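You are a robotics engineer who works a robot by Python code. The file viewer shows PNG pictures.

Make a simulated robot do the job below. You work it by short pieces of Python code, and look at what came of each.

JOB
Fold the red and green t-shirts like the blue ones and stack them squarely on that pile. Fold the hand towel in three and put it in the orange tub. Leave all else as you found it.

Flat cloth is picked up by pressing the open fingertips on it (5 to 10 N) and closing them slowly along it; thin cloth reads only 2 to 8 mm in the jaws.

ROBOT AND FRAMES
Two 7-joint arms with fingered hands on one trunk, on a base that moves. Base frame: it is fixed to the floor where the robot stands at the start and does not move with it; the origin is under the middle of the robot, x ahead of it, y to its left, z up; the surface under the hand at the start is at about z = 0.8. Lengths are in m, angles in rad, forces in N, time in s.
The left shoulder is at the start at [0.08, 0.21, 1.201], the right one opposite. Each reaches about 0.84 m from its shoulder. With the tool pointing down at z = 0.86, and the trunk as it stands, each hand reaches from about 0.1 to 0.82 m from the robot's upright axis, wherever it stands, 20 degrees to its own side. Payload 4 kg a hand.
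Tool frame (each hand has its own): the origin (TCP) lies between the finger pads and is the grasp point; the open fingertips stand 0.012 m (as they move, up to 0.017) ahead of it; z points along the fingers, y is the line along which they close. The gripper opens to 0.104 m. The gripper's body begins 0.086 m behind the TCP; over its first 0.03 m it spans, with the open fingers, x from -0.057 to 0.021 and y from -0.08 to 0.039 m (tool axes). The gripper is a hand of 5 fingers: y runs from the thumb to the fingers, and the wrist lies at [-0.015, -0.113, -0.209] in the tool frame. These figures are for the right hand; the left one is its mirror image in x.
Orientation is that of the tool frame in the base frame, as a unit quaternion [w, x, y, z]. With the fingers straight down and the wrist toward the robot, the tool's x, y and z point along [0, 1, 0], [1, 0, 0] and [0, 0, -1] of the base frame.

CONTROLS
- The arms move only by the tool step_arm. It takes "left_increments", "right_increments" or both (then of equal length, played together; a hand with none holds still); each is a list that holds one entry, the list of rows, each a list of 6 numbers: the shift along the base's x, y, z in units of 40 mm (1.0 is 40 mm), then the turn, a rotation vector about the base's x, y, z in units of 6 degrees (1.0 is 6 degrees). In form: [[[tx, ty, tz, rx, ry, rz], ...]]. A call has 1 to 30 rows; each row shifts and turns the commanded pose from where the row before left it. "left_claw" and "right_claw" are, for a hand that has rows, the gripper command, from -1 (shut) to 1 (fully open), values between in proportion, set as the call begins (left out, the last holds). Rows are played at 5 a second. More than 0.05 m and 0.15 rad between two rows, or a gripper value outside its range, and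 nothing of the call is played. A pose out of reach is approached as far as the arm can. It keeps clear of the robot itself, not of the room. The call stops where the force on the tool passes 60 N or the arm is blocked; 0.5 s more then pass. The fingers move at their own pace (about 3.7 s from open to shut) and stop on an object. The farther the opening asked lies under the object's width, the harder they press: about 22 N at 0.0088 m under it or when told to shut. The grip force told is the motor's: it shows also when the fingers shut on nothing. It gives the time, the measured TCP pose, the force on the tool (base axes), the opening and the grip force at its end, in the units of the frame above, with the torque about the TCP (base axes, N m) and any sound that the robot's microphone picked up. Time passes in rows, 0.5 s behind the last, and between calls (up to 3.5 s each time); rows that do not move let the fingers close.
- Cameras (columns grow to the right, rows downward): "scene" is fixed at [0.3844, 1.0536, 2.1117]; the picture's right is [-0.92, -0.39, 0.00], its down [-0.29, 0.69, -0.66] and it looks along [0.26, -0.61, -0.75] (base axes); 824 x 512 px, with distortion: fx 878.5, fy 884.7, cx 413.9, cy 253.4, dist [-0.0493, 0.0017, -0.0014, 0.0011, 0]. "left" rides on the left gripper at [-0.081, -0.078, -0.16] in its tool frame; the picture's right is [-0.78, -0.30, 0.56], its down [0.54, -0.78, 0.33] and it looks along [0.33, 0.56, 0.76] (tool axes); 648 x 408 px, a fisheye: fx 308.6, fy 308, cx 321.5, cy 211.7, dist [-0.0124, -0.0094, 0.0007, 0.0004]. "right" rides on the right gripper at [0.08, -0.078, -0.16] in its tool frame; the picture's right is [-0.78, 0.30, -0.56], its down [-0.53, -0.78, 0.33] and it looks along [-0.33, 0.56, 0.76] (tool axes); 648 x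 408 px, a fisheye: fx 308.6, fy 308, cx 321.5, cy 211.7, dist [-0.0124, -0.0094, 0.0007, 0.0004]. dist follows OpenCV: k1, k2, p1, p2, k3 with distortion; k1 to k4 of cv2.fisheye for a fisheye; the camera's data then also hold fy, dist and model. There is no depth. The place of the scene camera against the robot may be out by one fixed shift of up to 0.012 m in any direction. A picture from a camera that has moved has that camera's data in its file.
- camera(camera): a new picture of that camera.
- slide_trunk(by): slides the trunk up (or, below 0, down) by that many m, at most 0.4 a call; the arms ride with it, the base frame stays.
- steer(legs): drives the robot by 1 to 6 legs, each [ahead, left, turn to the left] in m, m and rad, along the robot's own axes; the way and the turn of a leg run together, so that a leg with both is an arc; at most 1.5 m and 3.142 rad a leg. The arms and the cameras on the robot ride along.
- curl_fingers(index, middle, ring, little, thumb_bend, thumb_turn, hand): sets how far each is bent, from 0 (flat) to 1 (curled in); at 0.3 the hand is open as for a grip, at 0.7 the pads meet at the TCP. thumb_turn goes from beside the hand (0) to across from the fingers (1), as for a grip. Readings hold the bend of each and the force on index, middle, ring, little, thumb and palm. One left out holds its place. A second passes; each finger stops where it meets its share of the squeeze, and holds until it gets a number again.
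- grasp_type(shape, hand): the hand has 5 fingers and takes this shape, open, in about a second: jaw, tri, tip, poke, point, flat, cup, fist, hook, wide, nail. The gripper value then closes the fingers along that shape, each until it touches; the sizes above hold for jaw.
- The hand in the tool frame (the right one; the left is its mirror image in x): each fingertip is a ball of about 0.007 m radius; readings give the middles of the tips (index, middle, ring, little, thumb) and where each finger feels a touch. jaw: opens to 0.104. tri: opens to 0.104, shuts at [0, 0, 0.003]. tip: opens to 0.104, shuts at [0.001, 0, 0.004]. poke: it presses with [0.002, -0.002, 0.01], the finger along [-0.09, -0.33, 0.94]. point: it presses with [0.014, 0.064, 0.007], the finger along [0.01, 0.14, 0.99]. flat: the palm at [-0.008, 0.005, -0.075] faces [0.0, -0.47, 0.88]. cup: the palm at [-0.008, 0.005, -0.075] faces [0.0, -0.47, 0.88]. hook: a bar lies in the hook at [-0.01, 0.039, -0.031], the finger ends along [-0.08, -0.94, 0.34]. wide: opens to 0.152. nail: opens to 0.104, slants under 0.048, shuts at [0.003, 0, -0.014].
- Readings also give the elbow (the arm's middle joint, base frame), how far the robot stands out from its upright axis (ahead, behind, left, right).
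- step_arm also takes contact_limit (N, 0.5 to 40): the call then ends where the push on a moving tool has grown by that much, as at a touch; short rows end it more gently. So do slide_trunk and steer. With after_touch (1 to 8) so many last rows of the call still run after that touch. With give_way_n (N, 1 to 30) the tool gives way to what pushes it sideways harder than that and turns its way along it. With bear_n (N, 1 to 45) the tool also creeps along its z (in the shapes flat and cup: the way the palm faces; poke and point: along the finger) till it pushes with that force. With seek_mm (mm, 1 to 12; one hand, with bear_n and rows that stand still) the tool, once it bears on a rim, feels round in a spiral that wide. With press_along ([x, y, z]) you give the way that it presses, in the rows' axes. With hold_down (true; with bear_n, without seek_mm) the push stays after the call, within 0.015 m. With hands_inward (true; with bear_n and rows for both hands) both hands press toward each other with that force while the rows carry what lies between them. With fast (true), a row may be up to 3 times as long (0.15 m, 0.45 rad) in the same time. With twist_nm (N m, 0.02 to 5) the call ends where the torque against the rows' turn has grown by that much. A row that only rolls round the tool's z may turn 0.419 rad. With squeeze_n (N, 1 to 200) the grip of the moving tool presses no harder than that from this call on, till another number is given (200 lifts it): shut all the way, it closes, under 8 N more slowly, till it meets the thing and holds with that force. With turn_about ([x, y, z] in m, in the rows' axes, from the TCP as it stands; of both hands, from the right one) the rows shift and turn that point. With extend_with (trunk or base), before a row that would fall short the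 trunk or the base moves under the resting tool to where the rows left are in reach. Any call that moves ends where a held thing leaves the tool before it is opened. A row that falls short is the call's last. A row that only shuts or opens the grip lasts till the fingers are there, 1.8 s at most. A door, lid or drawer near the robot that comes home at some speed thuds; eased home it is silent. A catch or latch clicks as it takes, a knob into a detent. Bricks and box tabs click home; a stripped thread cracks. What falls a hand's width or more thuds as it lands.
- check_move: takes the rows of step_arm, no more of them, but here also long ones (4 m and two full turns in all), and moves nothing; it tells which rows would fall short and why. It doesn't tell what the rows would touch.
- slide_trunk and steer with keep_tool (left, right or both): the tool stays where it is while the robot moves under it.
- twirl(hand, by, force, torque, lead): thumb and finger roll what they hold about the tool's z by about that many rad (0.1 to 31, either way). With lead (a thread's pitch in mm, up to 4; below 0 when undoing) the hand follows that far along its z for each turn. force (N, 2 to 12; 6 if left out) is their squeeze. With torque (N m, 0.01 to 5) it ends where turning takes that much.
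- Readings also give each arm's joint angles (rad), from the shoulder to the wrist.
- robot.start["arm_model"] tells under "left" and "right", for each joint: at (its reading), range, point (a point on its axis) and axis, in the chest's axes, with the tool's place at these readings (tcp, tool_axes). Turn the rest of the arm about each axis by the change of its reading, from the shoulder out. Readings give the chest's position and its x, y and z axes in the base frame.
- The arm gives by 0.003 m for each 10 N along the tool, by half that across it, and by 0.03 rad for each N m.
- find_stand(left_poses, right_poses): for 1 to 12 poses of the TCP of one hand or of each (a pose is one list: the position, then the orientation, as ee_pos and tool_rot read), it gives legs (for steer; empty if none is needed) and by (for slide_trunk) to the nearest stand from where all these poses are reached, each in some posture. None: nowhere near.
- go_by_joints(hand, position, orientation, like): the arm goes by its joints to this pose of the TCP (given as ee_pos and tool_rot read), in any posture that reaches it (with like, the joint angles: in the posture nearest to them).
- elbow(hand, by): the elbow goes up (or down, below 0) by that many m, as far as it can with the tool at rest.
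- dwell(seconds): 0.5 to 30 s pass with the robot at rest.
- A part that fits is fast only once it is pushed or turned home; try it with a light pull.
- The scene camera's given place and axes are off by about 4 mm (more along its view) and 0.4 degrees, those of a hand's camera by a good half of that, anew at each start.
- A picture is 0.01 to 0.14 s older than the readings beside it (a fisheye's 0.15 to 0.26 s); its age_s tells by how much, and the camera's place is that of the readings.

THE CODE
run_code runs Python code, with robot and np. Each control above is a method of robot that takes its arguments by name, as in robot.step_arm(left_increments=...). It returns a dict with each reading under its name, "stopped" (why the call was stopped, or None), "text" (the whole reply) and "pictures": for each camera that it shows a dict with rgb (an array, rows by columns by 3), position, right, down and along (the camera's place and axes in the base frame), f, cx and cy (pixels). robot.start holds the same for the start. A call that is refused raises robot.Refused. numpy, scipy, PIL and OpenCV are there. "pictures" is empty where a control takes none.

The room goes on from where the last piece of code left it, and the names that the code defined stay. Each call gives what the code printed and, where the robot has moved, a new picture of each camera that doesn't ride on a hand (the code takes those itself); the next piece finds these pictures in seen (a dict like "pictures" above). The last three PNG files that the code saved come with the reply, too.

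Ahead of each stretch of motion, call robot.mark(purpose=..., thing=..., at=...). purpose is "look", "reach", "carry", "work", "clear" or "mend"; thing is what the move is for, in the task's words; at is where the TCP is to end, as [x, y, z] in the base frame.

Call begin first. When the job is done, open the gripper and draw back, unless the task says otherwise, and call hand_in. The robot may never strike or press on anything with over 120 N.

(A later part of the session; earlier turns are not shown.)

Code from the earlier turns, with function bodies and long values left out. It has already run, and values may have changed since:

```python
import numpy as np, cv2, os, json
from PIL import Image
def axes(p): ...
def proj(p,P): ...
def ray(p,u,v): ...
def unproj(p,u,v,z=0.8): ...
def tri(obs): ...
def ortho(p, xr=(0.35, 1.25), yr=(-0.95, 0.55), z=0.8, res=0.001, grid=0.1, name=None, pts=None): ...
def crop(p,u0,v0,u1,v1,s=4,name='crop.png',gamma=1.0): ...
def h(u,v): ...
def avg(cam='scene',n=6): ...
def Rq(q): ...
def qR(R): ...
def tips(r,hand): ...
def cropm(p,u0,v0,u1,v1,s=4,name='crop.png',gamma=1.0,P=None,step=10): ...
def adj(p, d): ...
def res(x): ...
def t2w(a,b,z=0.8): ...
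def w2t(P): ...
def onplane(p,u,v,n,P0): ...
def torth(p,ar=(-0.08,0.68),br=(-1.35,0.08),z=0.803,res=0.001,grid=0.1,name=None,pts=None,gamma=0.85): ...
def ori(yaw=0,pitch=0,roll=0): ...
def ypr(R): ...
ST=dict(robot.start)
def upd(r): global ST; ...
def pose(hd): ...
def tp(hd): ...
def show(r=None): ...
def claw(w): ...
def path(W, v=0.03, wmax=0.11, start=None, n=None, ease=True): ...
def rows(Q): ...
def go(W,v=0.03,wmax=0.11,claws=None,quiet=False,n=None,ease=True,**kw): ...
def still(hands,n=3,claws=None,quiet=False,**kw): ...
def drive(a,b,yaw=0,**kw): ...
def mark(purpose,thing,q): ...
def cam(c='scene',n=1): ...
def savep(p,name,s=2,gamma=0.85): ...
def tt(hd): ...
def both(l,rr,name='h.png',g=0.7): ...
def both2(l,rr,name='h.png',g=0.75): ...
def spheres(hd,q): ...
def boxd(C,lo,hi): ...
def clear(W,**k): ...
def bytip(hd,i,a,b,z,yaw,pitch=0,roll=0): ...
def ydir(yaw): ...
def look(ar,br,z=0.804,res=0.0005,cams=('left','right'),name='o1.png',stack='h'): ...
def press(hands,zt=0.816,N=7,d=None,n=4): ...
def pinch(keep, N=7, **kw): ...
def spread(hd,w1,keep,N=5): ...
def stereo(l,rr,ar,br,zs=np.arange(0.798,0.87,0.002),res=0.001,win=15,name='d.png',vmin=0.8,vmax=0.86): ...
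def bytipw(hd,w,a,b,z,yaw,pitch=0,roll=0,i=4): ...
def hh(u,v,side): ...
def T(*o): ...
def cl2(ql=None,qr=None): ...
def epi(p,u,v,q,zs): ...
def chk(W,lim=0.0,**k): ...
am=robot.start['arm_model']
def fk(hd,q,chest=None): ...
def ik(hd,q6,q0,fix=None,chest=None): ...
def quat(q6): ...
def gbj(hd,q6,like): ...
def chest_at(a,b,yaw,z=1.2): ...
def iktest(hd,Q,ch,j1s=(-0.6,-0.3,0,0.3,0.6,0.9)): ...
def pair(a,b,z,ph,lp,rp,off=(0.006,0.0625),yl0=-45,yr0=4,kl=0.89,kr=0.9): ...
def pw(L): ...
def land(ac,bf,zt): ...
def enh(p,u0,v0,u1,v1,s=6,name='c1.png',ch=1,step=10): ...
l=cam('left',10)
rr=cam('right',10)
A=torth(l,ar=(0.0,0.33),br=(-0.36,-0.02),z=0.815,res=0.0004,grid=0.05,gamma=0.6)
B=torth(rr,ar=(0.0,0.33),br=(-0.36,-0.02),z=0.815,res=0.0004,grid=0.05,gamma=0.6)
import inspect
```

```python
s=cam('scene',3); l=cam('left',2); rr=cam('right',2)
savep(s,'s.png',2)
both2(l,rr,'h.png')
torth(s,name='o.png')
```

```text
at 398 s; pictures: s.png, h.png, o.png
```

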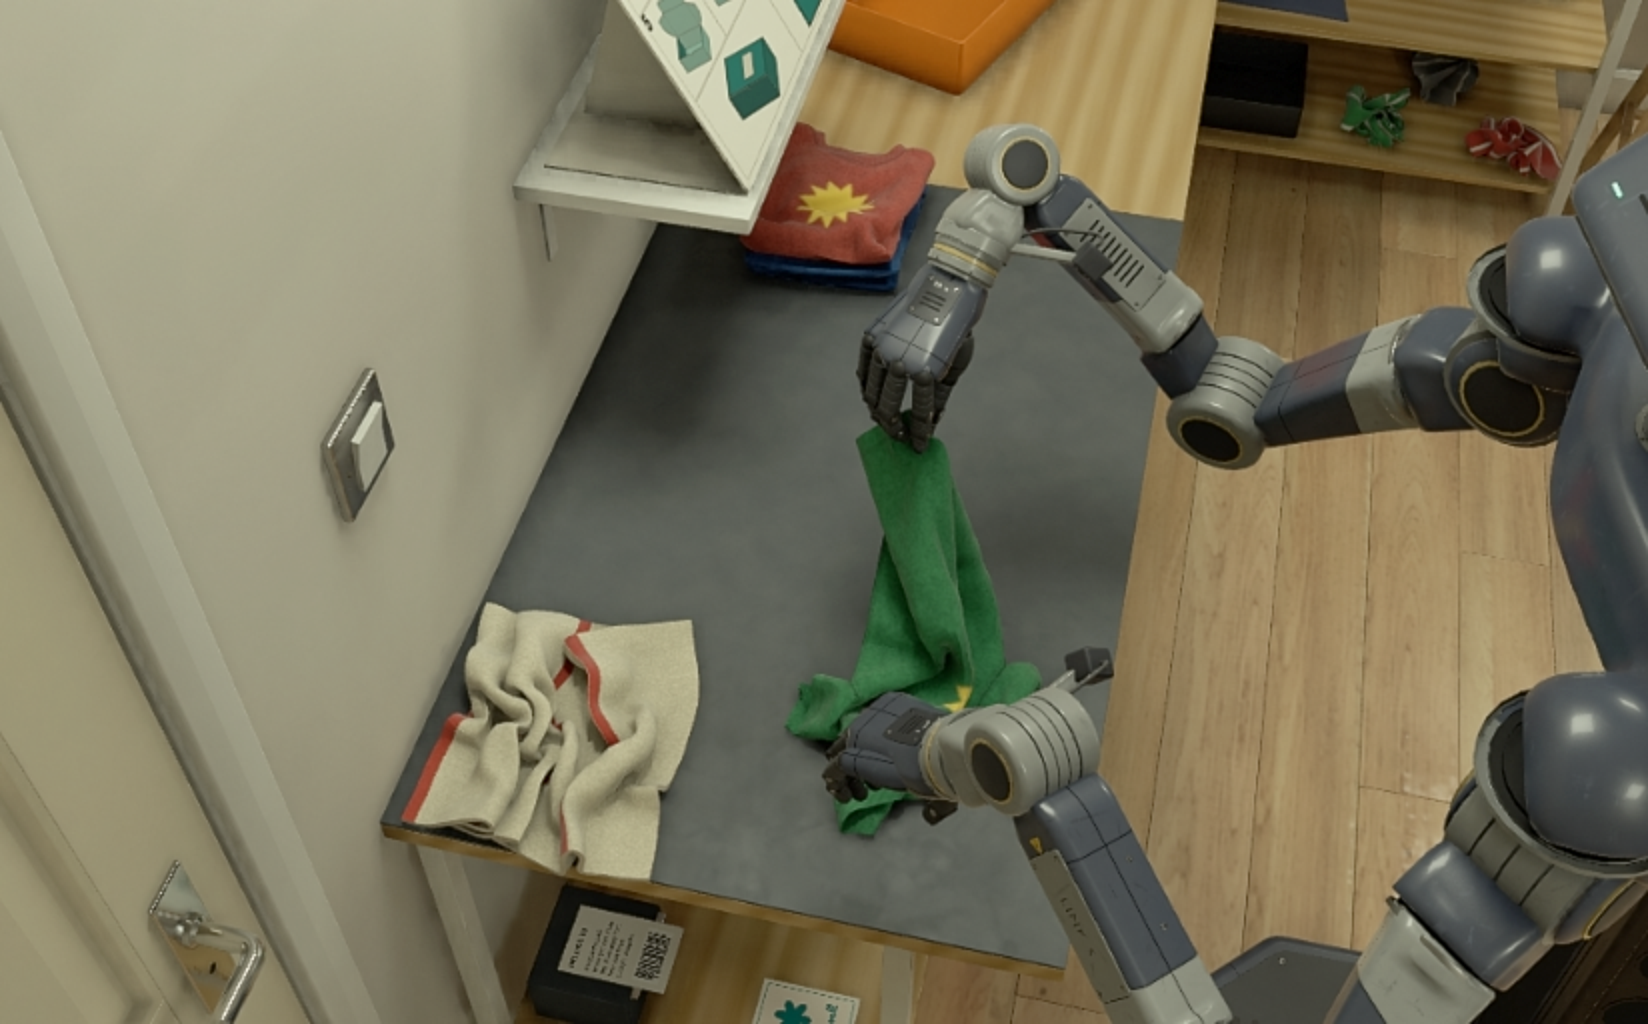

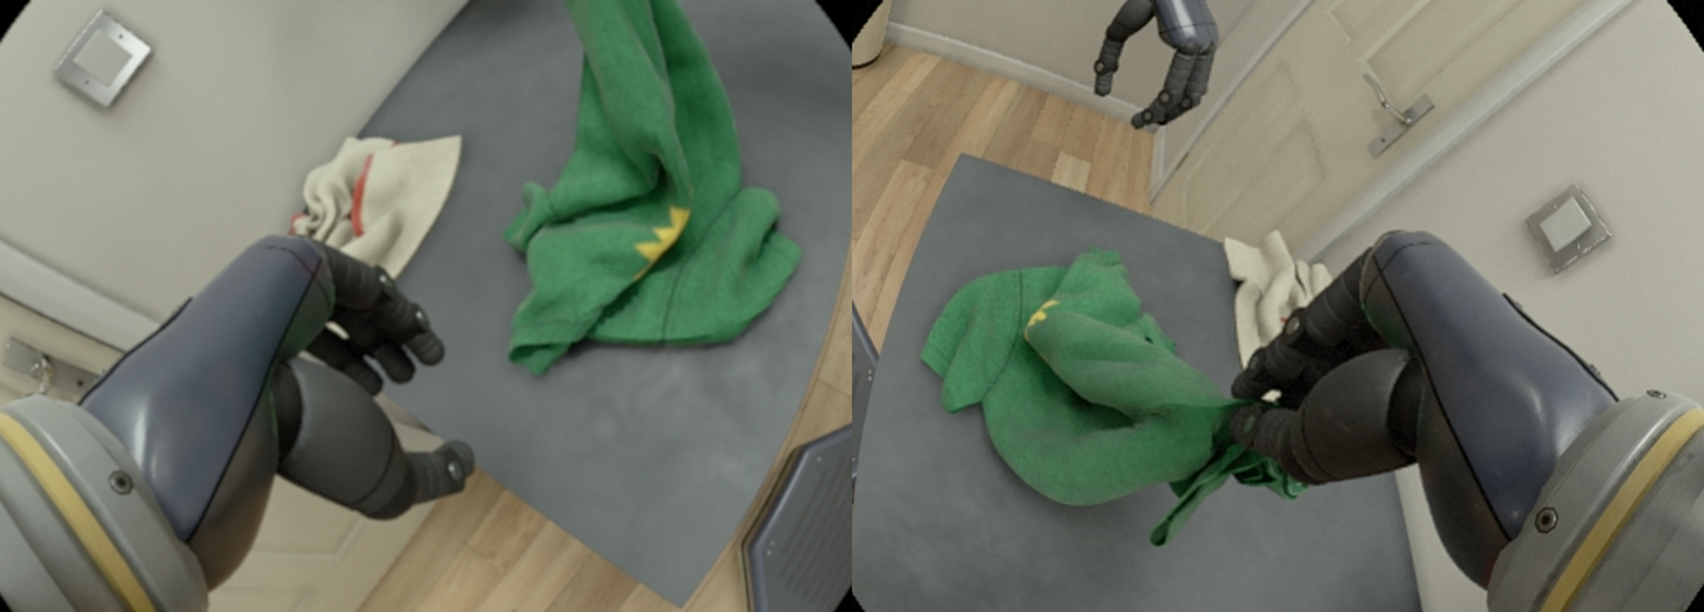

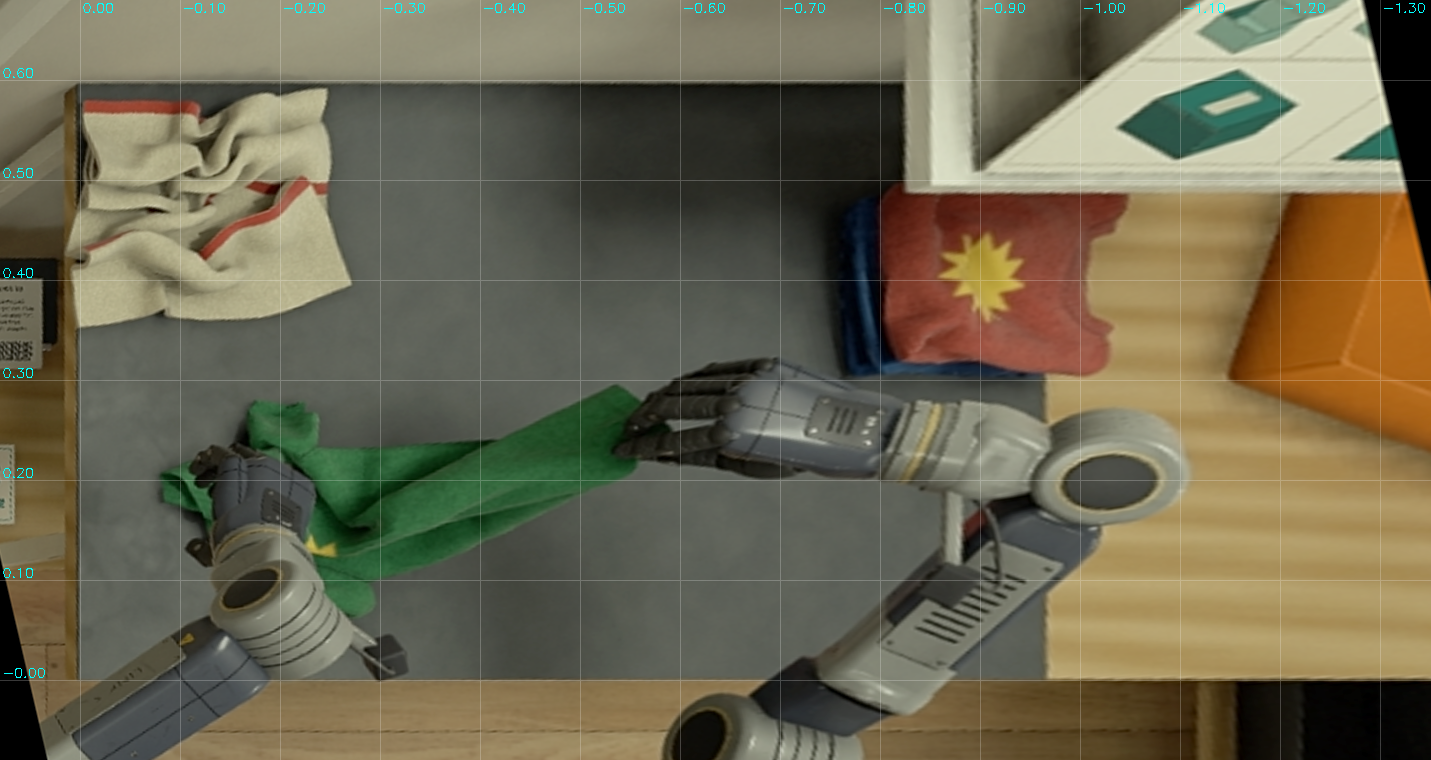

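```python
l=cam('left',4); rr=cam('right',4)
enh(l,360,60,600,280,5,'c1.png')
enh(rr,70,140,360,380,5,'c2.png')
look((0.0,0.35),(-0.45,0.0),z=0.808,res=0.0006)
```

```text
at 398 s; pictures: c1.png, c2.png, o1.png
```

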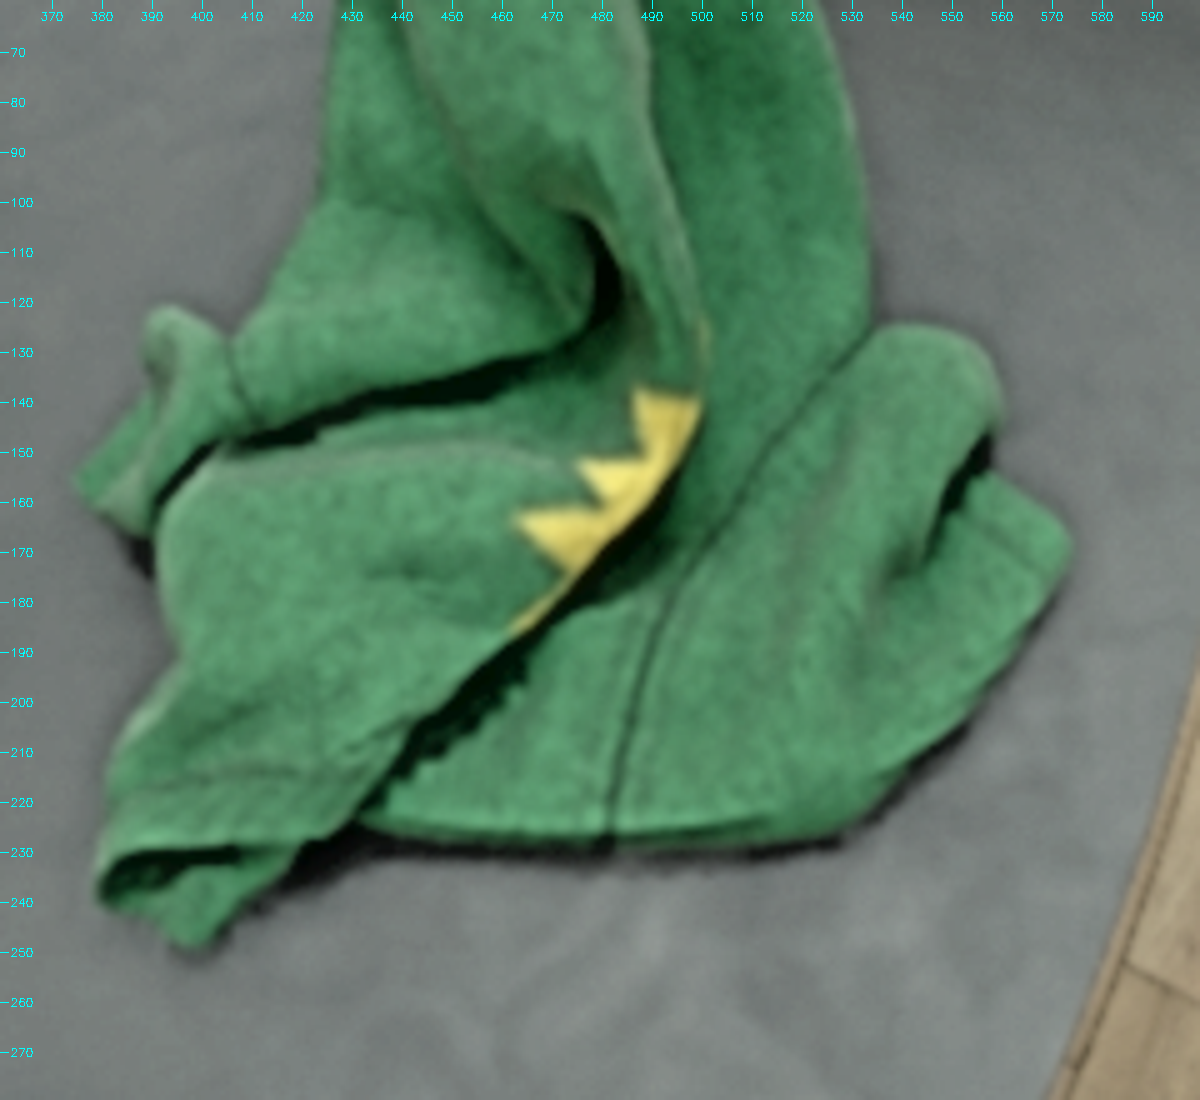

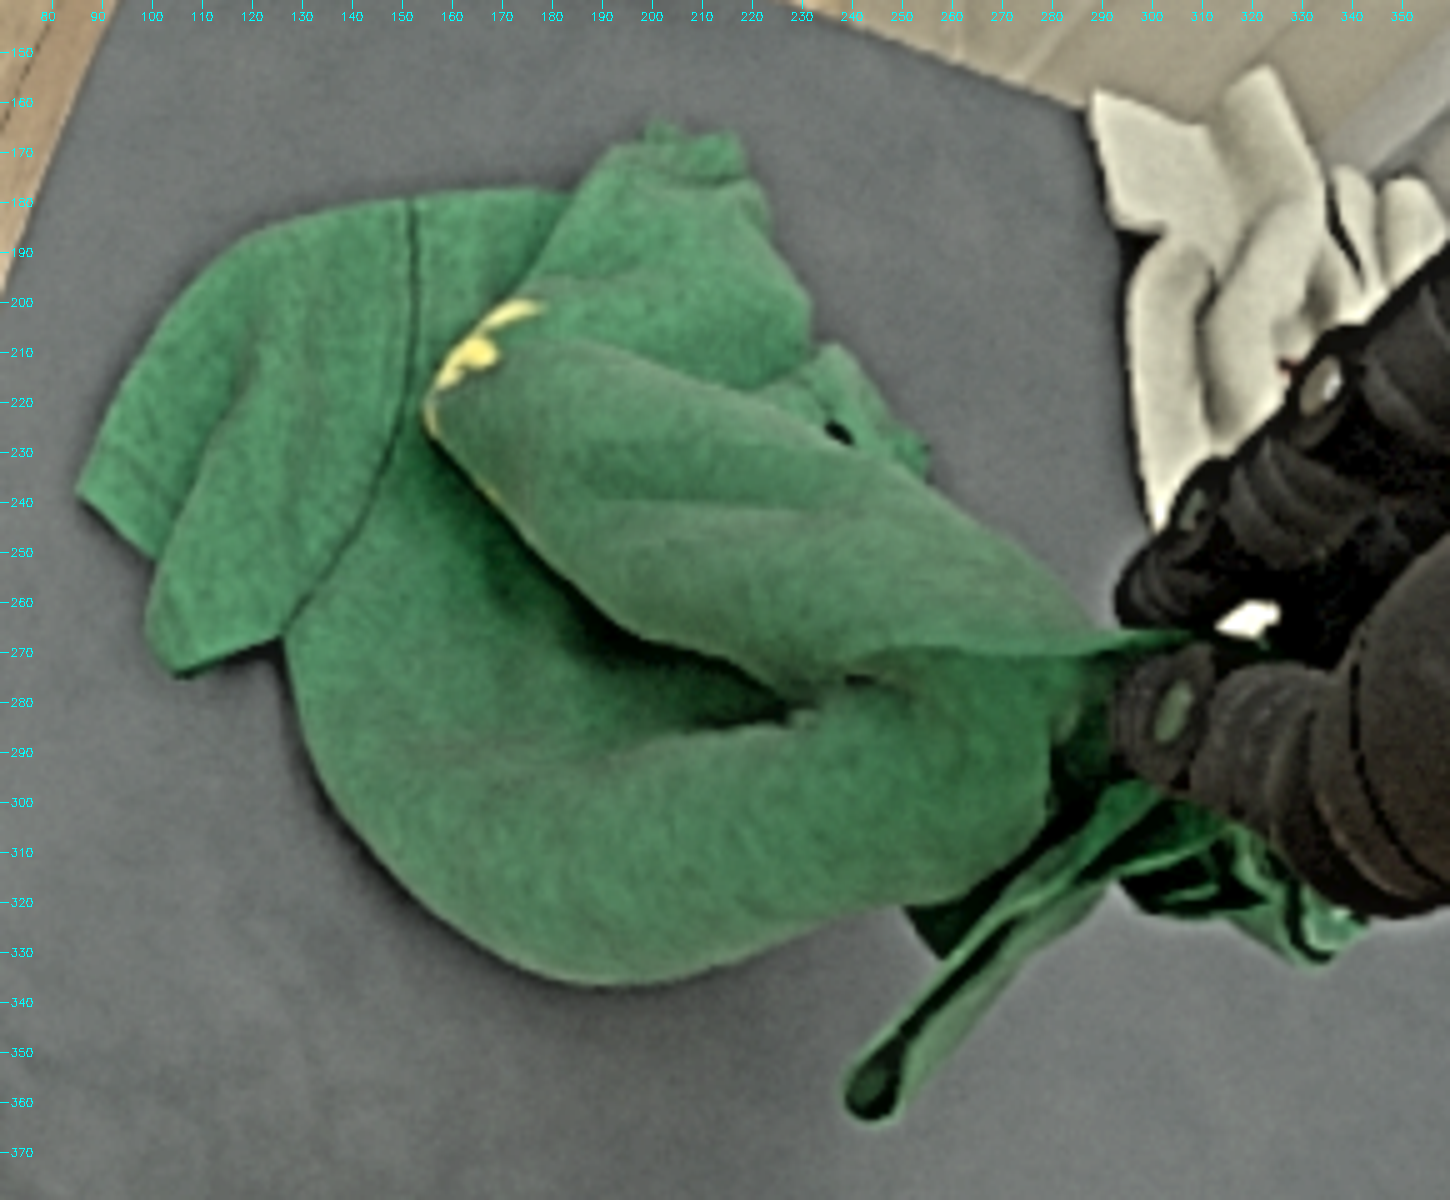

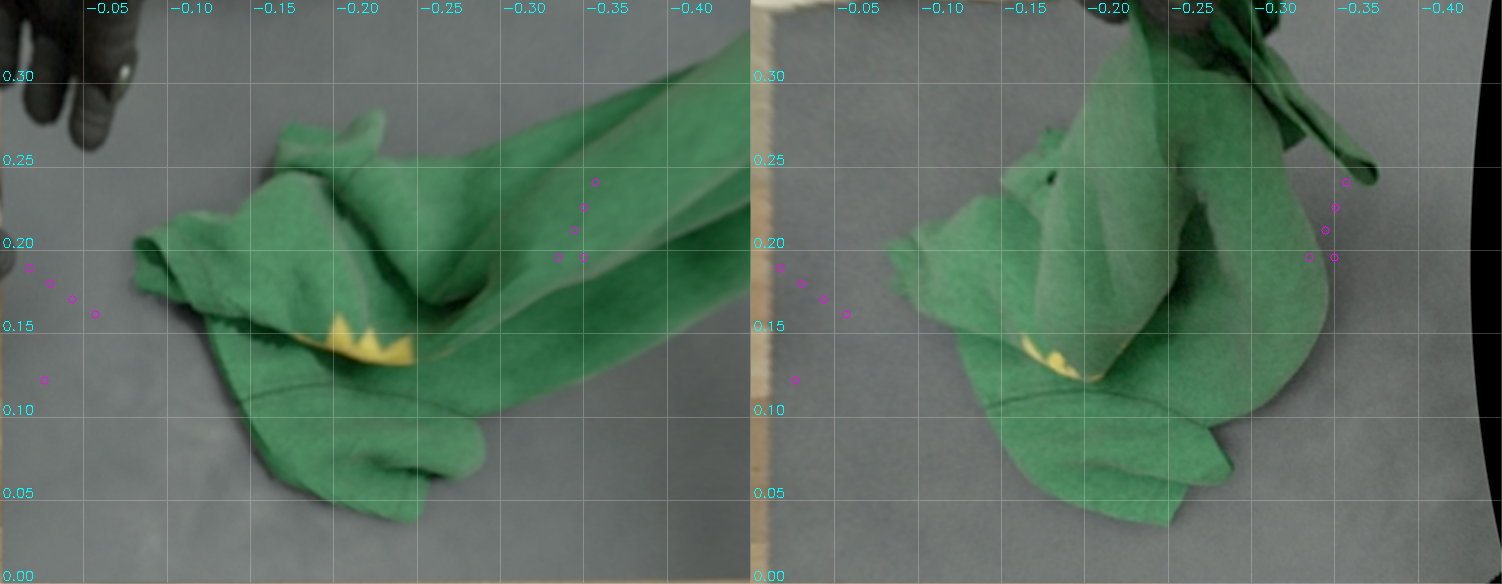

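```python
print(ST['stands out'])
W={'right':[(0.29,-0.42,0.985,55,20,0),(0.385,-0.535,0.875,27,28,0)]}
if chk(W,v=0.028):
    mark('work','green t-shirt',W['right'][-1])
    go(W,v=0.028)
l=cam('left',3); rr=cam('right',3)
both2(l,rr)
look((0.0,0.45),(-0.6,-0.05),z=0.808,res=0.0007)
```

```text
[0.61, 0.27, 0.48, 0.39]
clear {'right': {'shelf': np.float64(0.04), 'wall': np.float64(0.168), 'table': np.float64(0.064)}}
13 rows: every row is in reach
stopped: None t 401.6
left [ 0.1441 -0.0403  0.9553] [-31.2   2.2  -2.2] F [0.1, -1.2, -0.2] open 0.0357 grip 0.1 ff [0.1, 0.1, 0.1, 0.1, 0.1, 0.0] elb [-0.12  0.25  1.02]
right [ 0.3854 -0.5341  0.8749] [26.8 27.5  0.1] F [-0.7, 0.8, 0.6] open 0.0 grip 21.5 ff [0.0, 0.0, 0.0, 0.1, 0.0, 0.0] elb [-0.05 -0.49  1.03]
base [-0.347 -0.153] 0.5 chest z 1.1971
at 402 s; pictures: scene, h.png, o1.png
```

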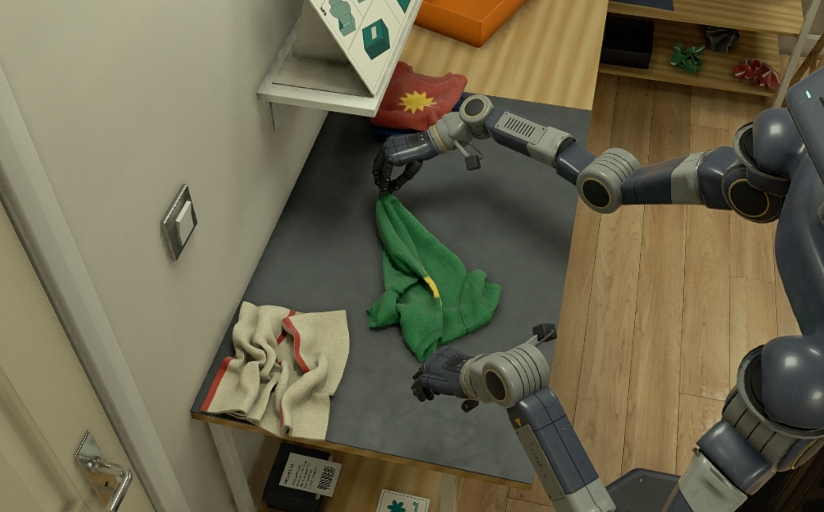

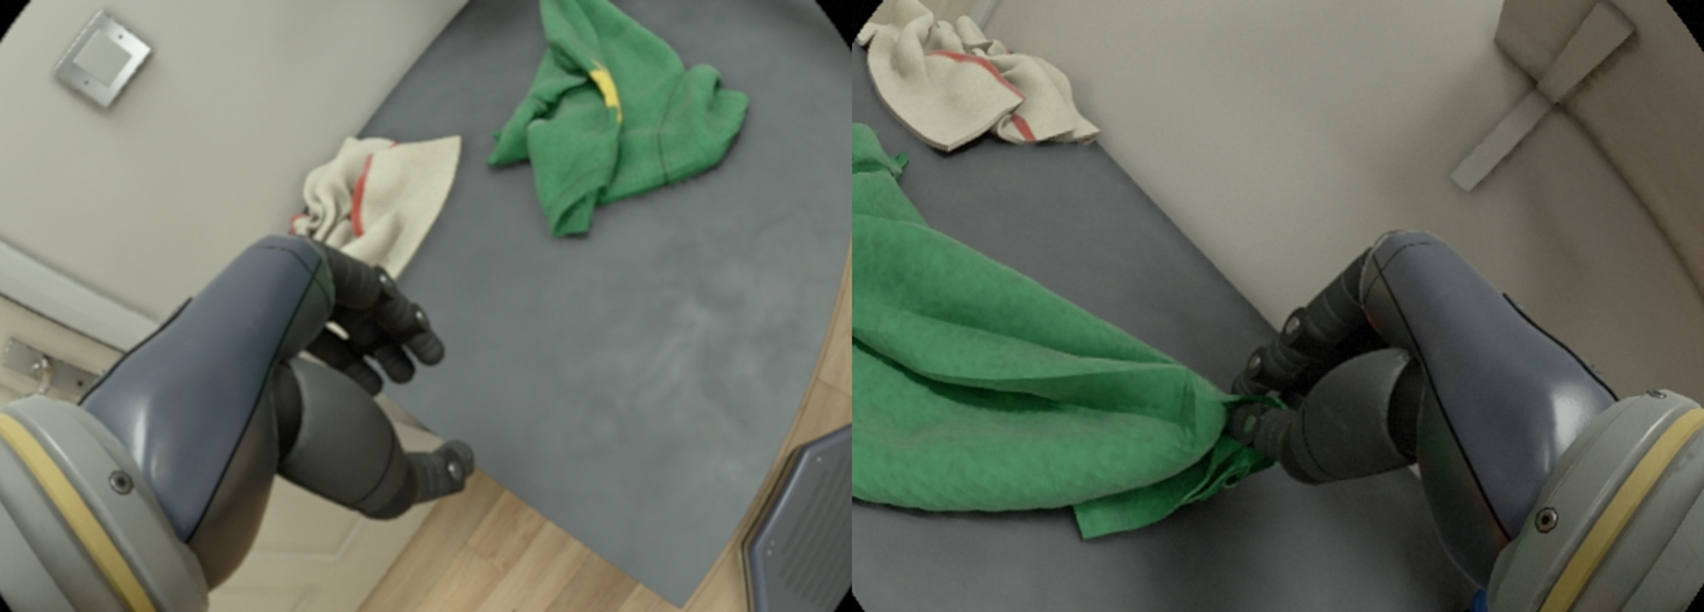

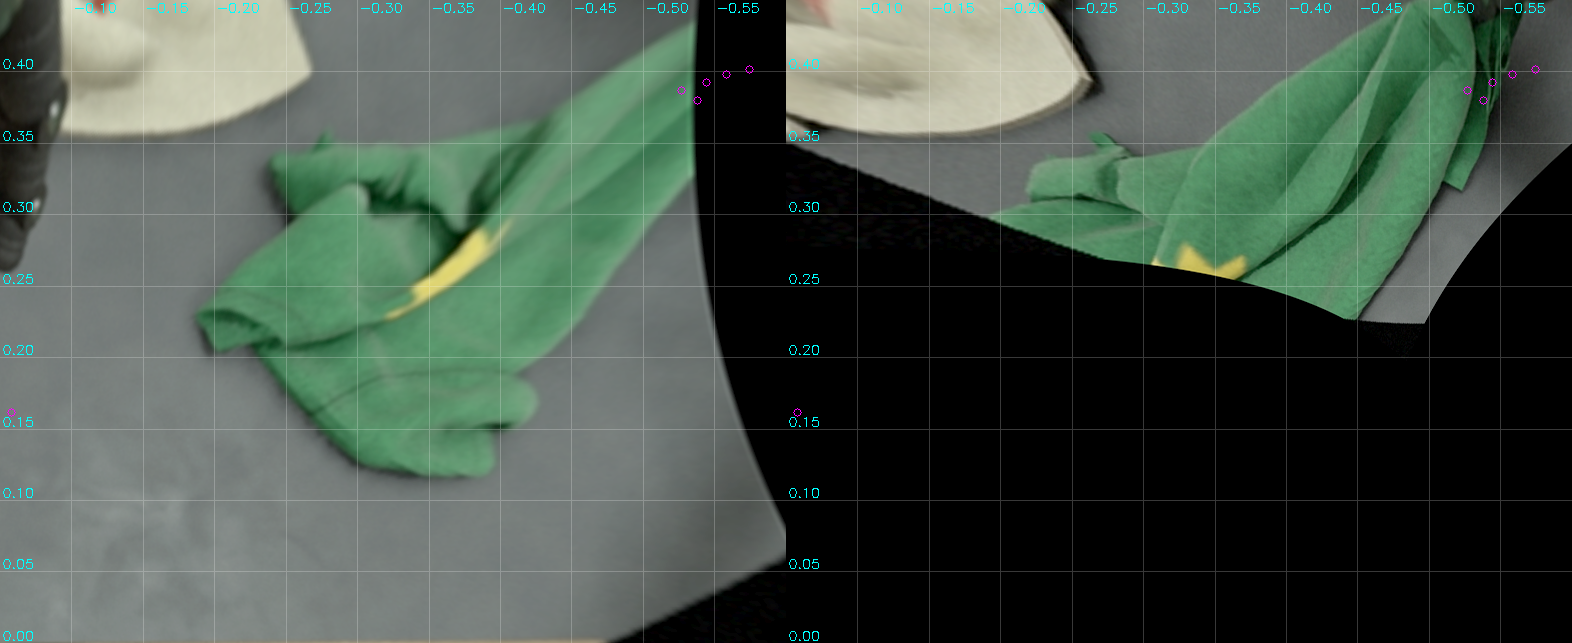

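```python
s=cam('scene',4)
enh(l,350,10,560,170,6,'c1.png')
enh(s,350,230,520,375,7,'c2.png')
torth(s,ar=(0.05,0.45),br=(-0.6,-0.1),z=0.812,res=0.0005,grid=0.05,name='o.png',gamma=0.7)
```

```text
at 402 s; pictures: c1.png, c2.png, o.png
```

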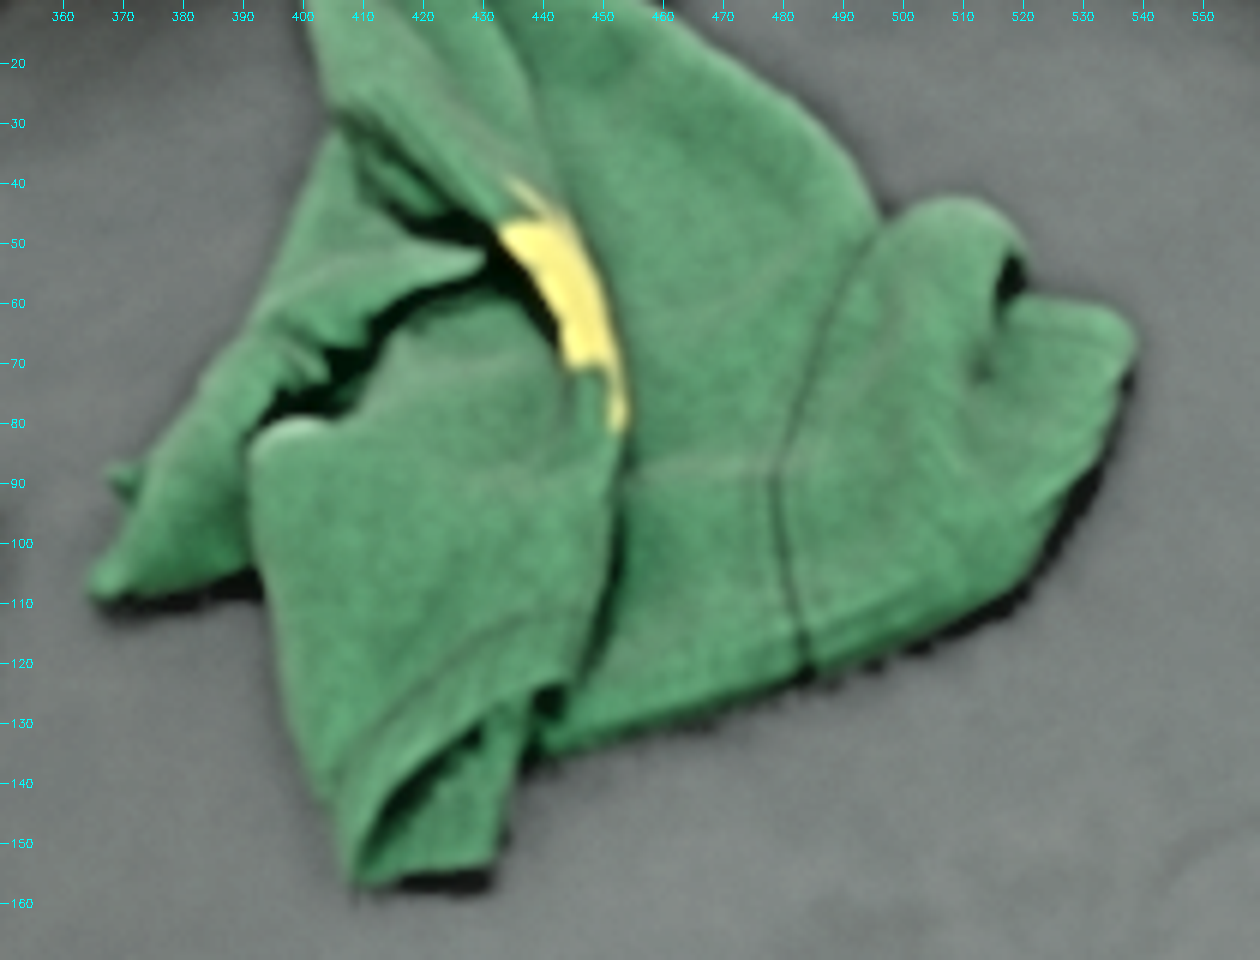

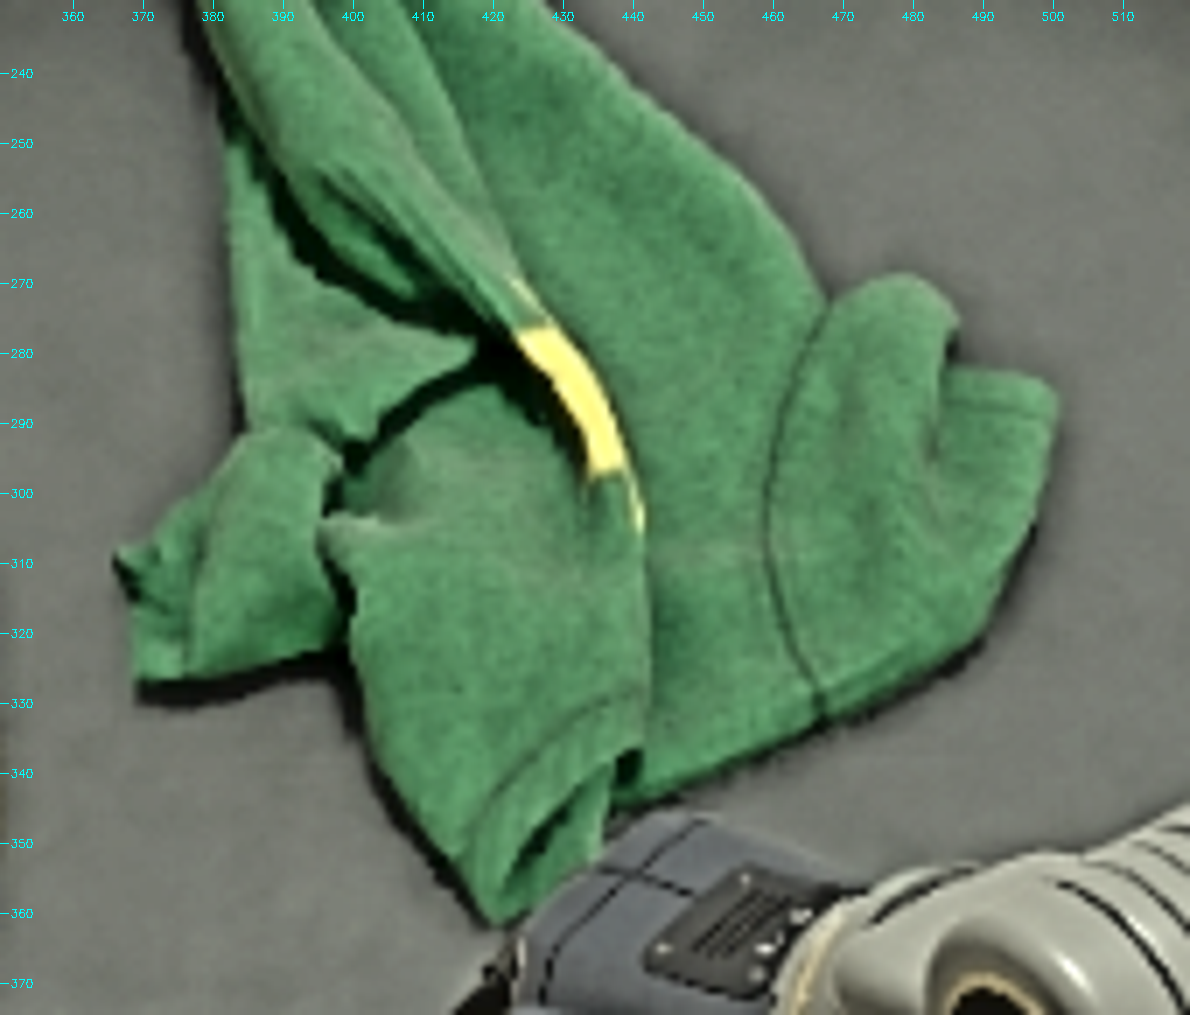

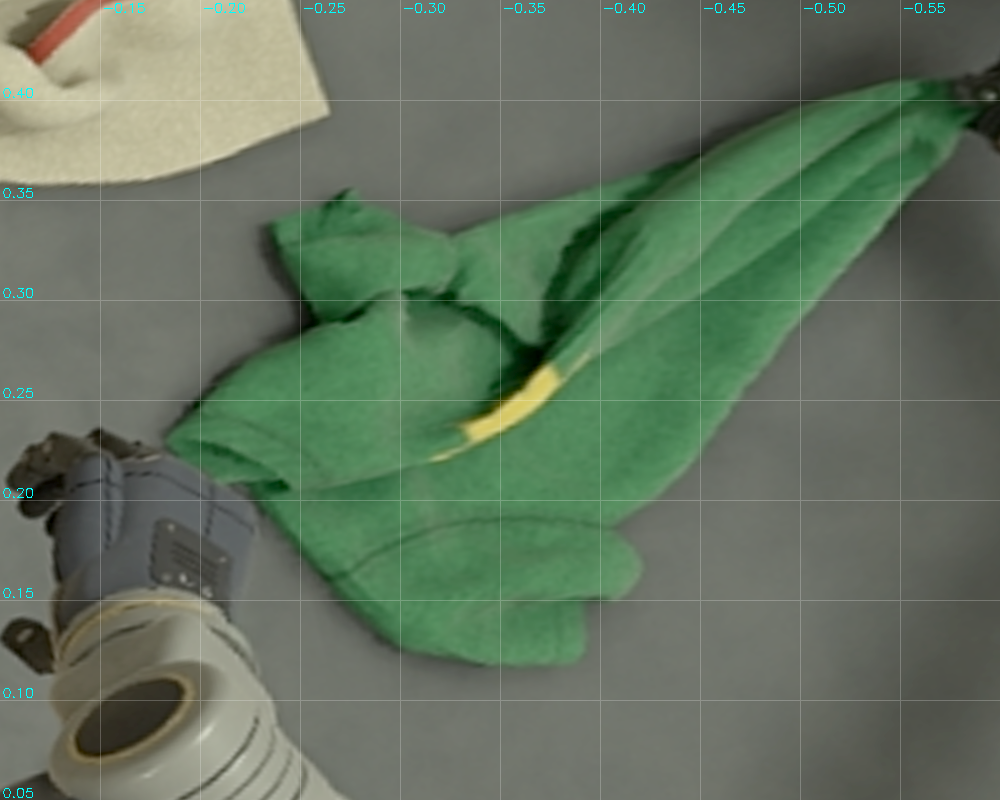

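```python
print('cuff corner',T((l,366,108),(s,370,327)))
print('neck pt',T((l,409,156),(s,420,361)))
print('armhole A',T((l,484,121),(s,467,331)))
print('panel corner',T((l,394,81),(s,396,303)))
print('cuff2',T((l,368,88),(s,366,308)))
L1=(0.325,-0.268,0.82,-72,0,-6); L2=(0.43,-0.335,0.82,-90,0,0); L3=(0.35,-0.285,0.82,-88,0,0)
R1=(0.173,-0.283,0.82,-48,0,6); R2=(0.07,-0.40,0.835,-45,0,4)
print(cl2(L1,R1),cl2(L2,R2))
for st in [(-0.26,-0.08,-30),(-0.24,0.0,-40)]:
    print(st); ch=chest_at(*st)
    iktest('left',[L1,L2,L3],ch); iktest('right',[R1,R2],ch)
```

```text
cuff corner (array([ 0.3388, -0.2413,  0.8062]), [0.0009, 0.0009])
neck pt (array([ 0.2316, -0.1892,  0.8047]), [0.0004, 0.0004])
armhole A (array([ 0.1614, -0.2696,  0.8078]), [0.0014, 0.0014])
panel corner (array([ 0.3001, -0.2855,  0.8302]), [0.0016, 0.0016])
cuff2 (array([ 0.3565, -0.2779,  0.8102]), [0.0004, 0.0004])
[0.242 0.203 0.295 0.385 0.02  4.    4.   ] [0.188 0.09  0.327 0.485 0.23  4.    4.   ]
(-0.26, -0.08, -30)
left (0.325, -0.268, 0.82, -72, 0, -6) [-0.3, 0, 0.3, 0.6] [ 0.6   0.93 -1.2   1.1   1.19 -1.   -0.42] [0.15 0.1  1.02]
left (0.43, -0.335, 0.82, -90, 0, 0) free 0.1 [ 0.04  1.26 -0.65  0.03  1.3  -0.96 -1.34]
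left (0.35, -0.285, 0.82, -88, 0, 0) [-0.3, 0, 0.3] [ 0.3   0.87 -0.61  0.86  0.97 -1.21 -0.94] [0.13 0.02 1.  ]
right (0.173, -0.283, 0.82, -48, 0, 6) [-0.6, -0.3, 0] [-0.6   0.38 -0.19  1.51 -0.45 -1.49  1.08] [-0.2  -0.3   0.91]
right (0.07, -0.4, 0.835, -45, 0, 4) [-0.6, -0.3, 0, 0.3, 0.6, 0.9] [-0.6   0.07  0.22  1.93 -0.33 -1.43  0.61] [-0.29 -0.3   0.9 ]
(-0.24, 0.0, -40)
left (0.325, -0.268, 0.82, -72, 0, -6) [-0.3, 0, 0.3, 0.6] [ 0.6   0.8  -0.98  1.16  0.93 -1.07 -0.32] [0.17 0.1  0.98]
left (0.43, -0.335, 0.82, -90, 0, 0) free 0.054 [ 0.11  1.26 -0.64  0.03  1.27 -0.94 -1.24]
left (0.35, -0.285, 0.82, -88, 0, 0) [-0.3, 0, 0.3] [ 0.3   0.8  -0.45  0.93  0.79 -1.22 -0.84] [0.15 0.04 0.98]
right (0.173, -0.283, 0.82, -48, 0, 6) [-0.6, -0.3, 0] [-0.6   0.41 -0.1   1.47 -0.37 -1.37  0.86] [-0.21 -0.23  0.92]
right (0.07, -0.4, 0.835, -45, 0, 4) [-0.6, -0.3, 0, 0.3, 0.6] [-0.6   0.22  0.37  1.78 -0.21 -1.35  0.3 ] [-0.26 -0.21  0.9 ]
at 402 s; pictures: none, as the robot has not moved
```

```python
L2=(0.362,-0.30,0.82,-78,0,-3); L3=(0.29,-0.275,0.82,-90,0,0); R2=(-0.005,-0.375,0.85,-50,0,4)
for st in [(-0.24,0.03,-42),(-0.225,0.07,-50),(-0.2,0.1,-55)]:
    print(st); ch=chest_at(*st)
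    iktest('left',[L1,L2,L3],ch); iktest('right',[R1,R2],ch)
print(np.array(am['right']['range']).round(2).tolist()); print(ST['right_joint angles'],ST['left_joint angles'])
```

```text
(-0.24, 0.03, -42)
left (0.325, -0.268, 0.82, -72, 0, -6) [-0.3, 0, 0.3, 0.6] [ 0.6   0.88 -1.09  1.11  1.   -0.99 -0.24] [0.19 0.12 1.  ]
left (0.362, -0.3, 0.82, -78, 0, -3) [-0.3, 0, 0.3] [ 0.3   0.9  -0.59  0.79  0.85 -1.07 -0.6 ] [0.17 0.05 1.  ]
left (0.29, -0.275, 0.82, -90, 0, 0) [-0.3, 0, 0.3, 0.6] [ 0.6   0.91 -1.19  1.15  1.12 -1.01 -0.51] [0.19 0.12 1.01]
right (0.173, -0.283, 0.82, -48, 0, 6) [-0.6, -0.3, 0] [-0.6   0.44 -0.04  1.42 -0.35 -1.32  0.77] [-0.21 -0.2   0.92]
right (-0.005, -0.375, 0.85, -50, 0, 4) [-0.6, -0.3, 0, 0.3, 0.6, 0.9] [-0.6   0.06  0.4   2.   -0.17 -1.42  0.33] [-0.32 -0.17  0.9 ]
(-0.225, 0.07, -50)
left (0.325, -0.268, 0.82, -72, 0, -6) [-0.3, 0, 0.3, 0.6] [ 0.6   0.72 -0.79  1.18  0.76 -1.11 -0.27] [0.17 0.1  0.97]
left (0.362, -0.3, 0.82, -78, 0, -3) [-0.3, 0, 0.3, 0.6] [ 0.6   1.04 -1.22  0.89  1.22 -0.88 -0.36] [0.24 0.09 1.04]
left (0.29, -0.275, 0.82, -90, 0, 0) [-0.3, 0, 0.3, 0.6] [ 0.6   0.73 -0.88  1.21  0.86 -1.15 -0.53] [0.18 0.1  0.97]
right (0.173, -0.283, 0.82, -48, 0, 6) [-0.6, -0.3, 0] [-0.6   0.51 -0.07  1.32 -0.27 -1.26  0.67] [-0.21 -0.17  0.93]
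right (-0.005, -0.375, 0.85, -50, 0, 4) [-0.6, -0.3, 0, 0.3, 0.6] [-0.6   0.2   0.43  1.86 -0.12 -1.4   0.16] [-0.29 -0.13  0.9 ]
(-0.2, 0.1, -55)
left (0.325, -0.268, 0.82, -72, 0, -6) [-0.3, 0, 0.3, 0.6] [ 0.6   0.64 -0.69  1.25  0.64 -1.15 -0.22] [0.18 0.1  0.95]
left (0.362, -0.3, 0.82, -78, 0, -3) [-0.3, 0, 0.3, 0.6] [ 0.6   0.89 -0.93  0.98  0.92 -1.   -0.32] [0.24 0.09 1.  ]
left (0.29, -0.275, 0.82, -90, 0, 0) [-0.3, 0, 0.3, 0.6] [ 0.6   0.66 -0.78  1.28  0.74 -1.18 -0.48] [0.19 0.1  0.95]
right (0.173, -0.283, 0.82, -48, 0, 6) [-0.6, -0.3, 0] [-0.6   0.52 -0.05  1.31 -0.22 -1.22  0.57] [-0.2  -0.14  0.93]
right (-0.005, -0.375, 0.85, -50, 0, 4) [-0.6, -0.3, 0, 0.3, 0.6] [ 0.6   0.38 -0.97  1.79  0.16 -1.37  0.4 ] [-0.34 -0.19  0.92]
[[-1.87, 1.87], [-1.15, 2.16], [-2.57, 2.57], [0.03, 2.57], [-2.86, 2.86], [-2.01, 2.01], [-3.0, 3.0]]
[0.524, 1.063, -0.002, 0.361, 1.138, -0.981, -1.449] [0.824, 0.949, -1.222, 1.89, 0.876, -1.361, 0.265]
at 402 s; pictures: none, as the robot has not moved
```

```python
cropm(s,400,400,760,512,4,'c1.png',0.7)
cropm(l,500,230,648,408,5,'c2.png',0.7)
for z in (0.1,0.2,0.3):
    print(z,[ (w2t(unproj(s,u,v,z))[:2]-[-0.347,-0.153]).round(3).tolist() for u,v in ((606,488),(634,469),(680,477))])
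for z in (0,0.2,0.4,0.6): print('leg',z,w2t(unproj(s,450,490,z)).round(3))
```

```text
0.1 [[0.149, -0.247], [0.084, -0.316], [-0.031, -0.319]]
0.2 [[0.16, -0.193], [0.099, -0.258], [-0.01, -0.261]]
0.3 [[0.172, -0.138], [0.114, -0.2], [0.01, -0.203]]
leg 0 [ 0.186 -0.357  0.   ]
leg 0.2 [ 0.172 -0.257  0.2  ]
leg 0.4 [ 0.157 -0.157  0.4  ]
leg 0.6 [ 0.143 -0.058  0.6  ]
at 402 s; pictures: c1.png, c2.png
```

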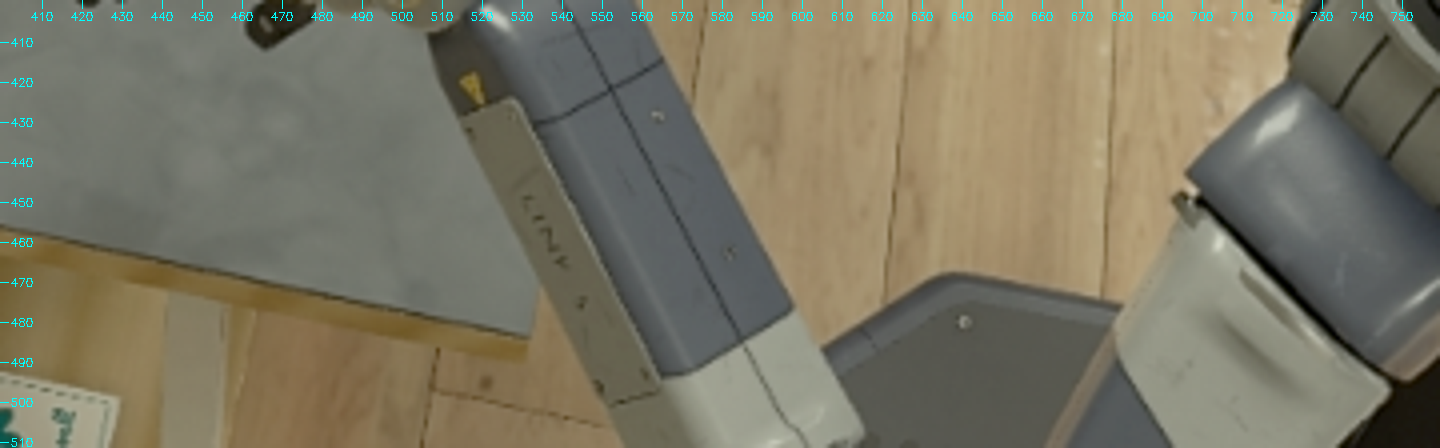

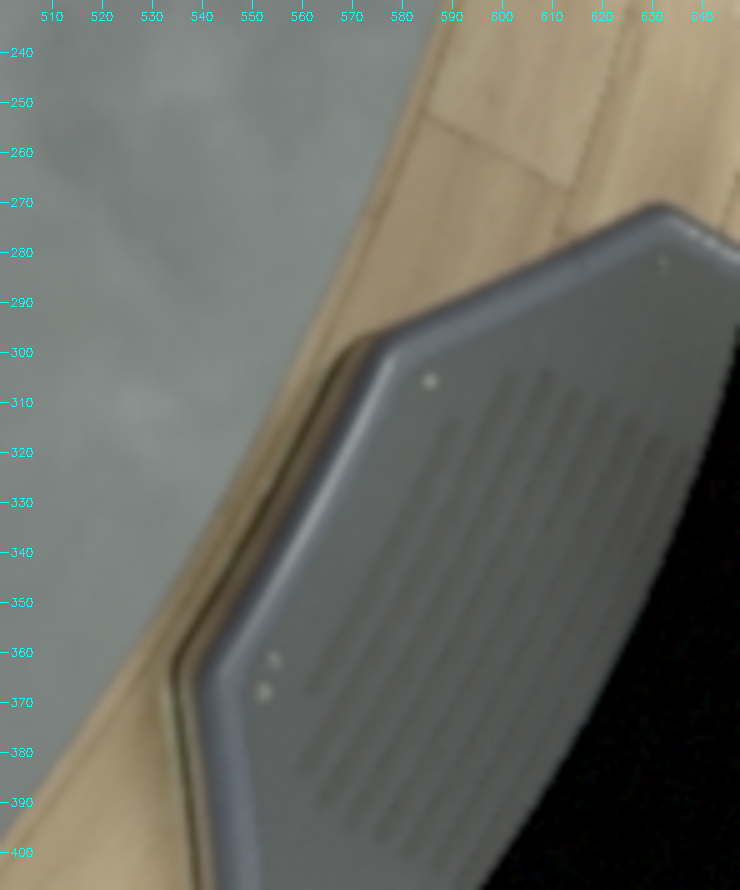

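```python
W1={'right':[(0.39,-0.542,0.858,27,28,0)]}
W2={'right':[(0.375,-0.545,0.905,25,26,0),(0.29,-0.42,0.965,14,14,2),(0.183,-0.185,0.955,3,0,5)],
    'left':[(0.16,-0.025,0.953,-30,2,-2),(0.19,0.005,0.95,-27,1,-4),(0.223,0.04,0.945,-24,0,-5)]}
mark('clear','green t-shirt',W1['right'][-1])
go(W1,n=5,claws={'right':claw(0.036)},quiet=True)
if chk(W2,v=0.035):
    mark('reach','green t-shirt',(0.12,-0.36,0.955))
    go(W2,v=0.035,quiet=True)
    drive(-0.225,0.05,-48)
l=cam('left',3); rr=cam('right',3); both2(l,rr)
look((0.05,0.45),(-0.55,-0.12),z=0.81,res=0.00055)
```

```text
clear {'right': {'shelf': np.float64(0.045), 'wall': np.float64(0.163), 'table': np.float64(0.046)}, 'left': {'shelf': np.float64(0.453), 'wall': np.float64(0.303), 'table': np.float64(0.128)}, 'hands': np.float64(0.078)}
16 rows: every row is in reach
stopped: None t 410.3
left [ 0.2969 -0.2509  0.9455] [-72.4  -0.   -5. ] F [0.5, 0.7, -0.4] open 0.0357 grip 0.1 ff [0.0, 0.0, 0.1, 0.0, 0.0, 0.0] elb [0.24 0.14 1.03]
right [ 0.1027 -0.3697  0.9556] [-45.1   0.3   4.9] F [-0.5, -1.1, 1.1] open 0.035 grip 0.1 ff [0.0, 0.0, 0.0, 0.0, 0.1, 0.1] elb [-0.22 -0.29  0.95]
base [-0.224  0.046] -48.1 chest z 1.1967
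at 410 s; pictures: scene, h.png, o1.png
```

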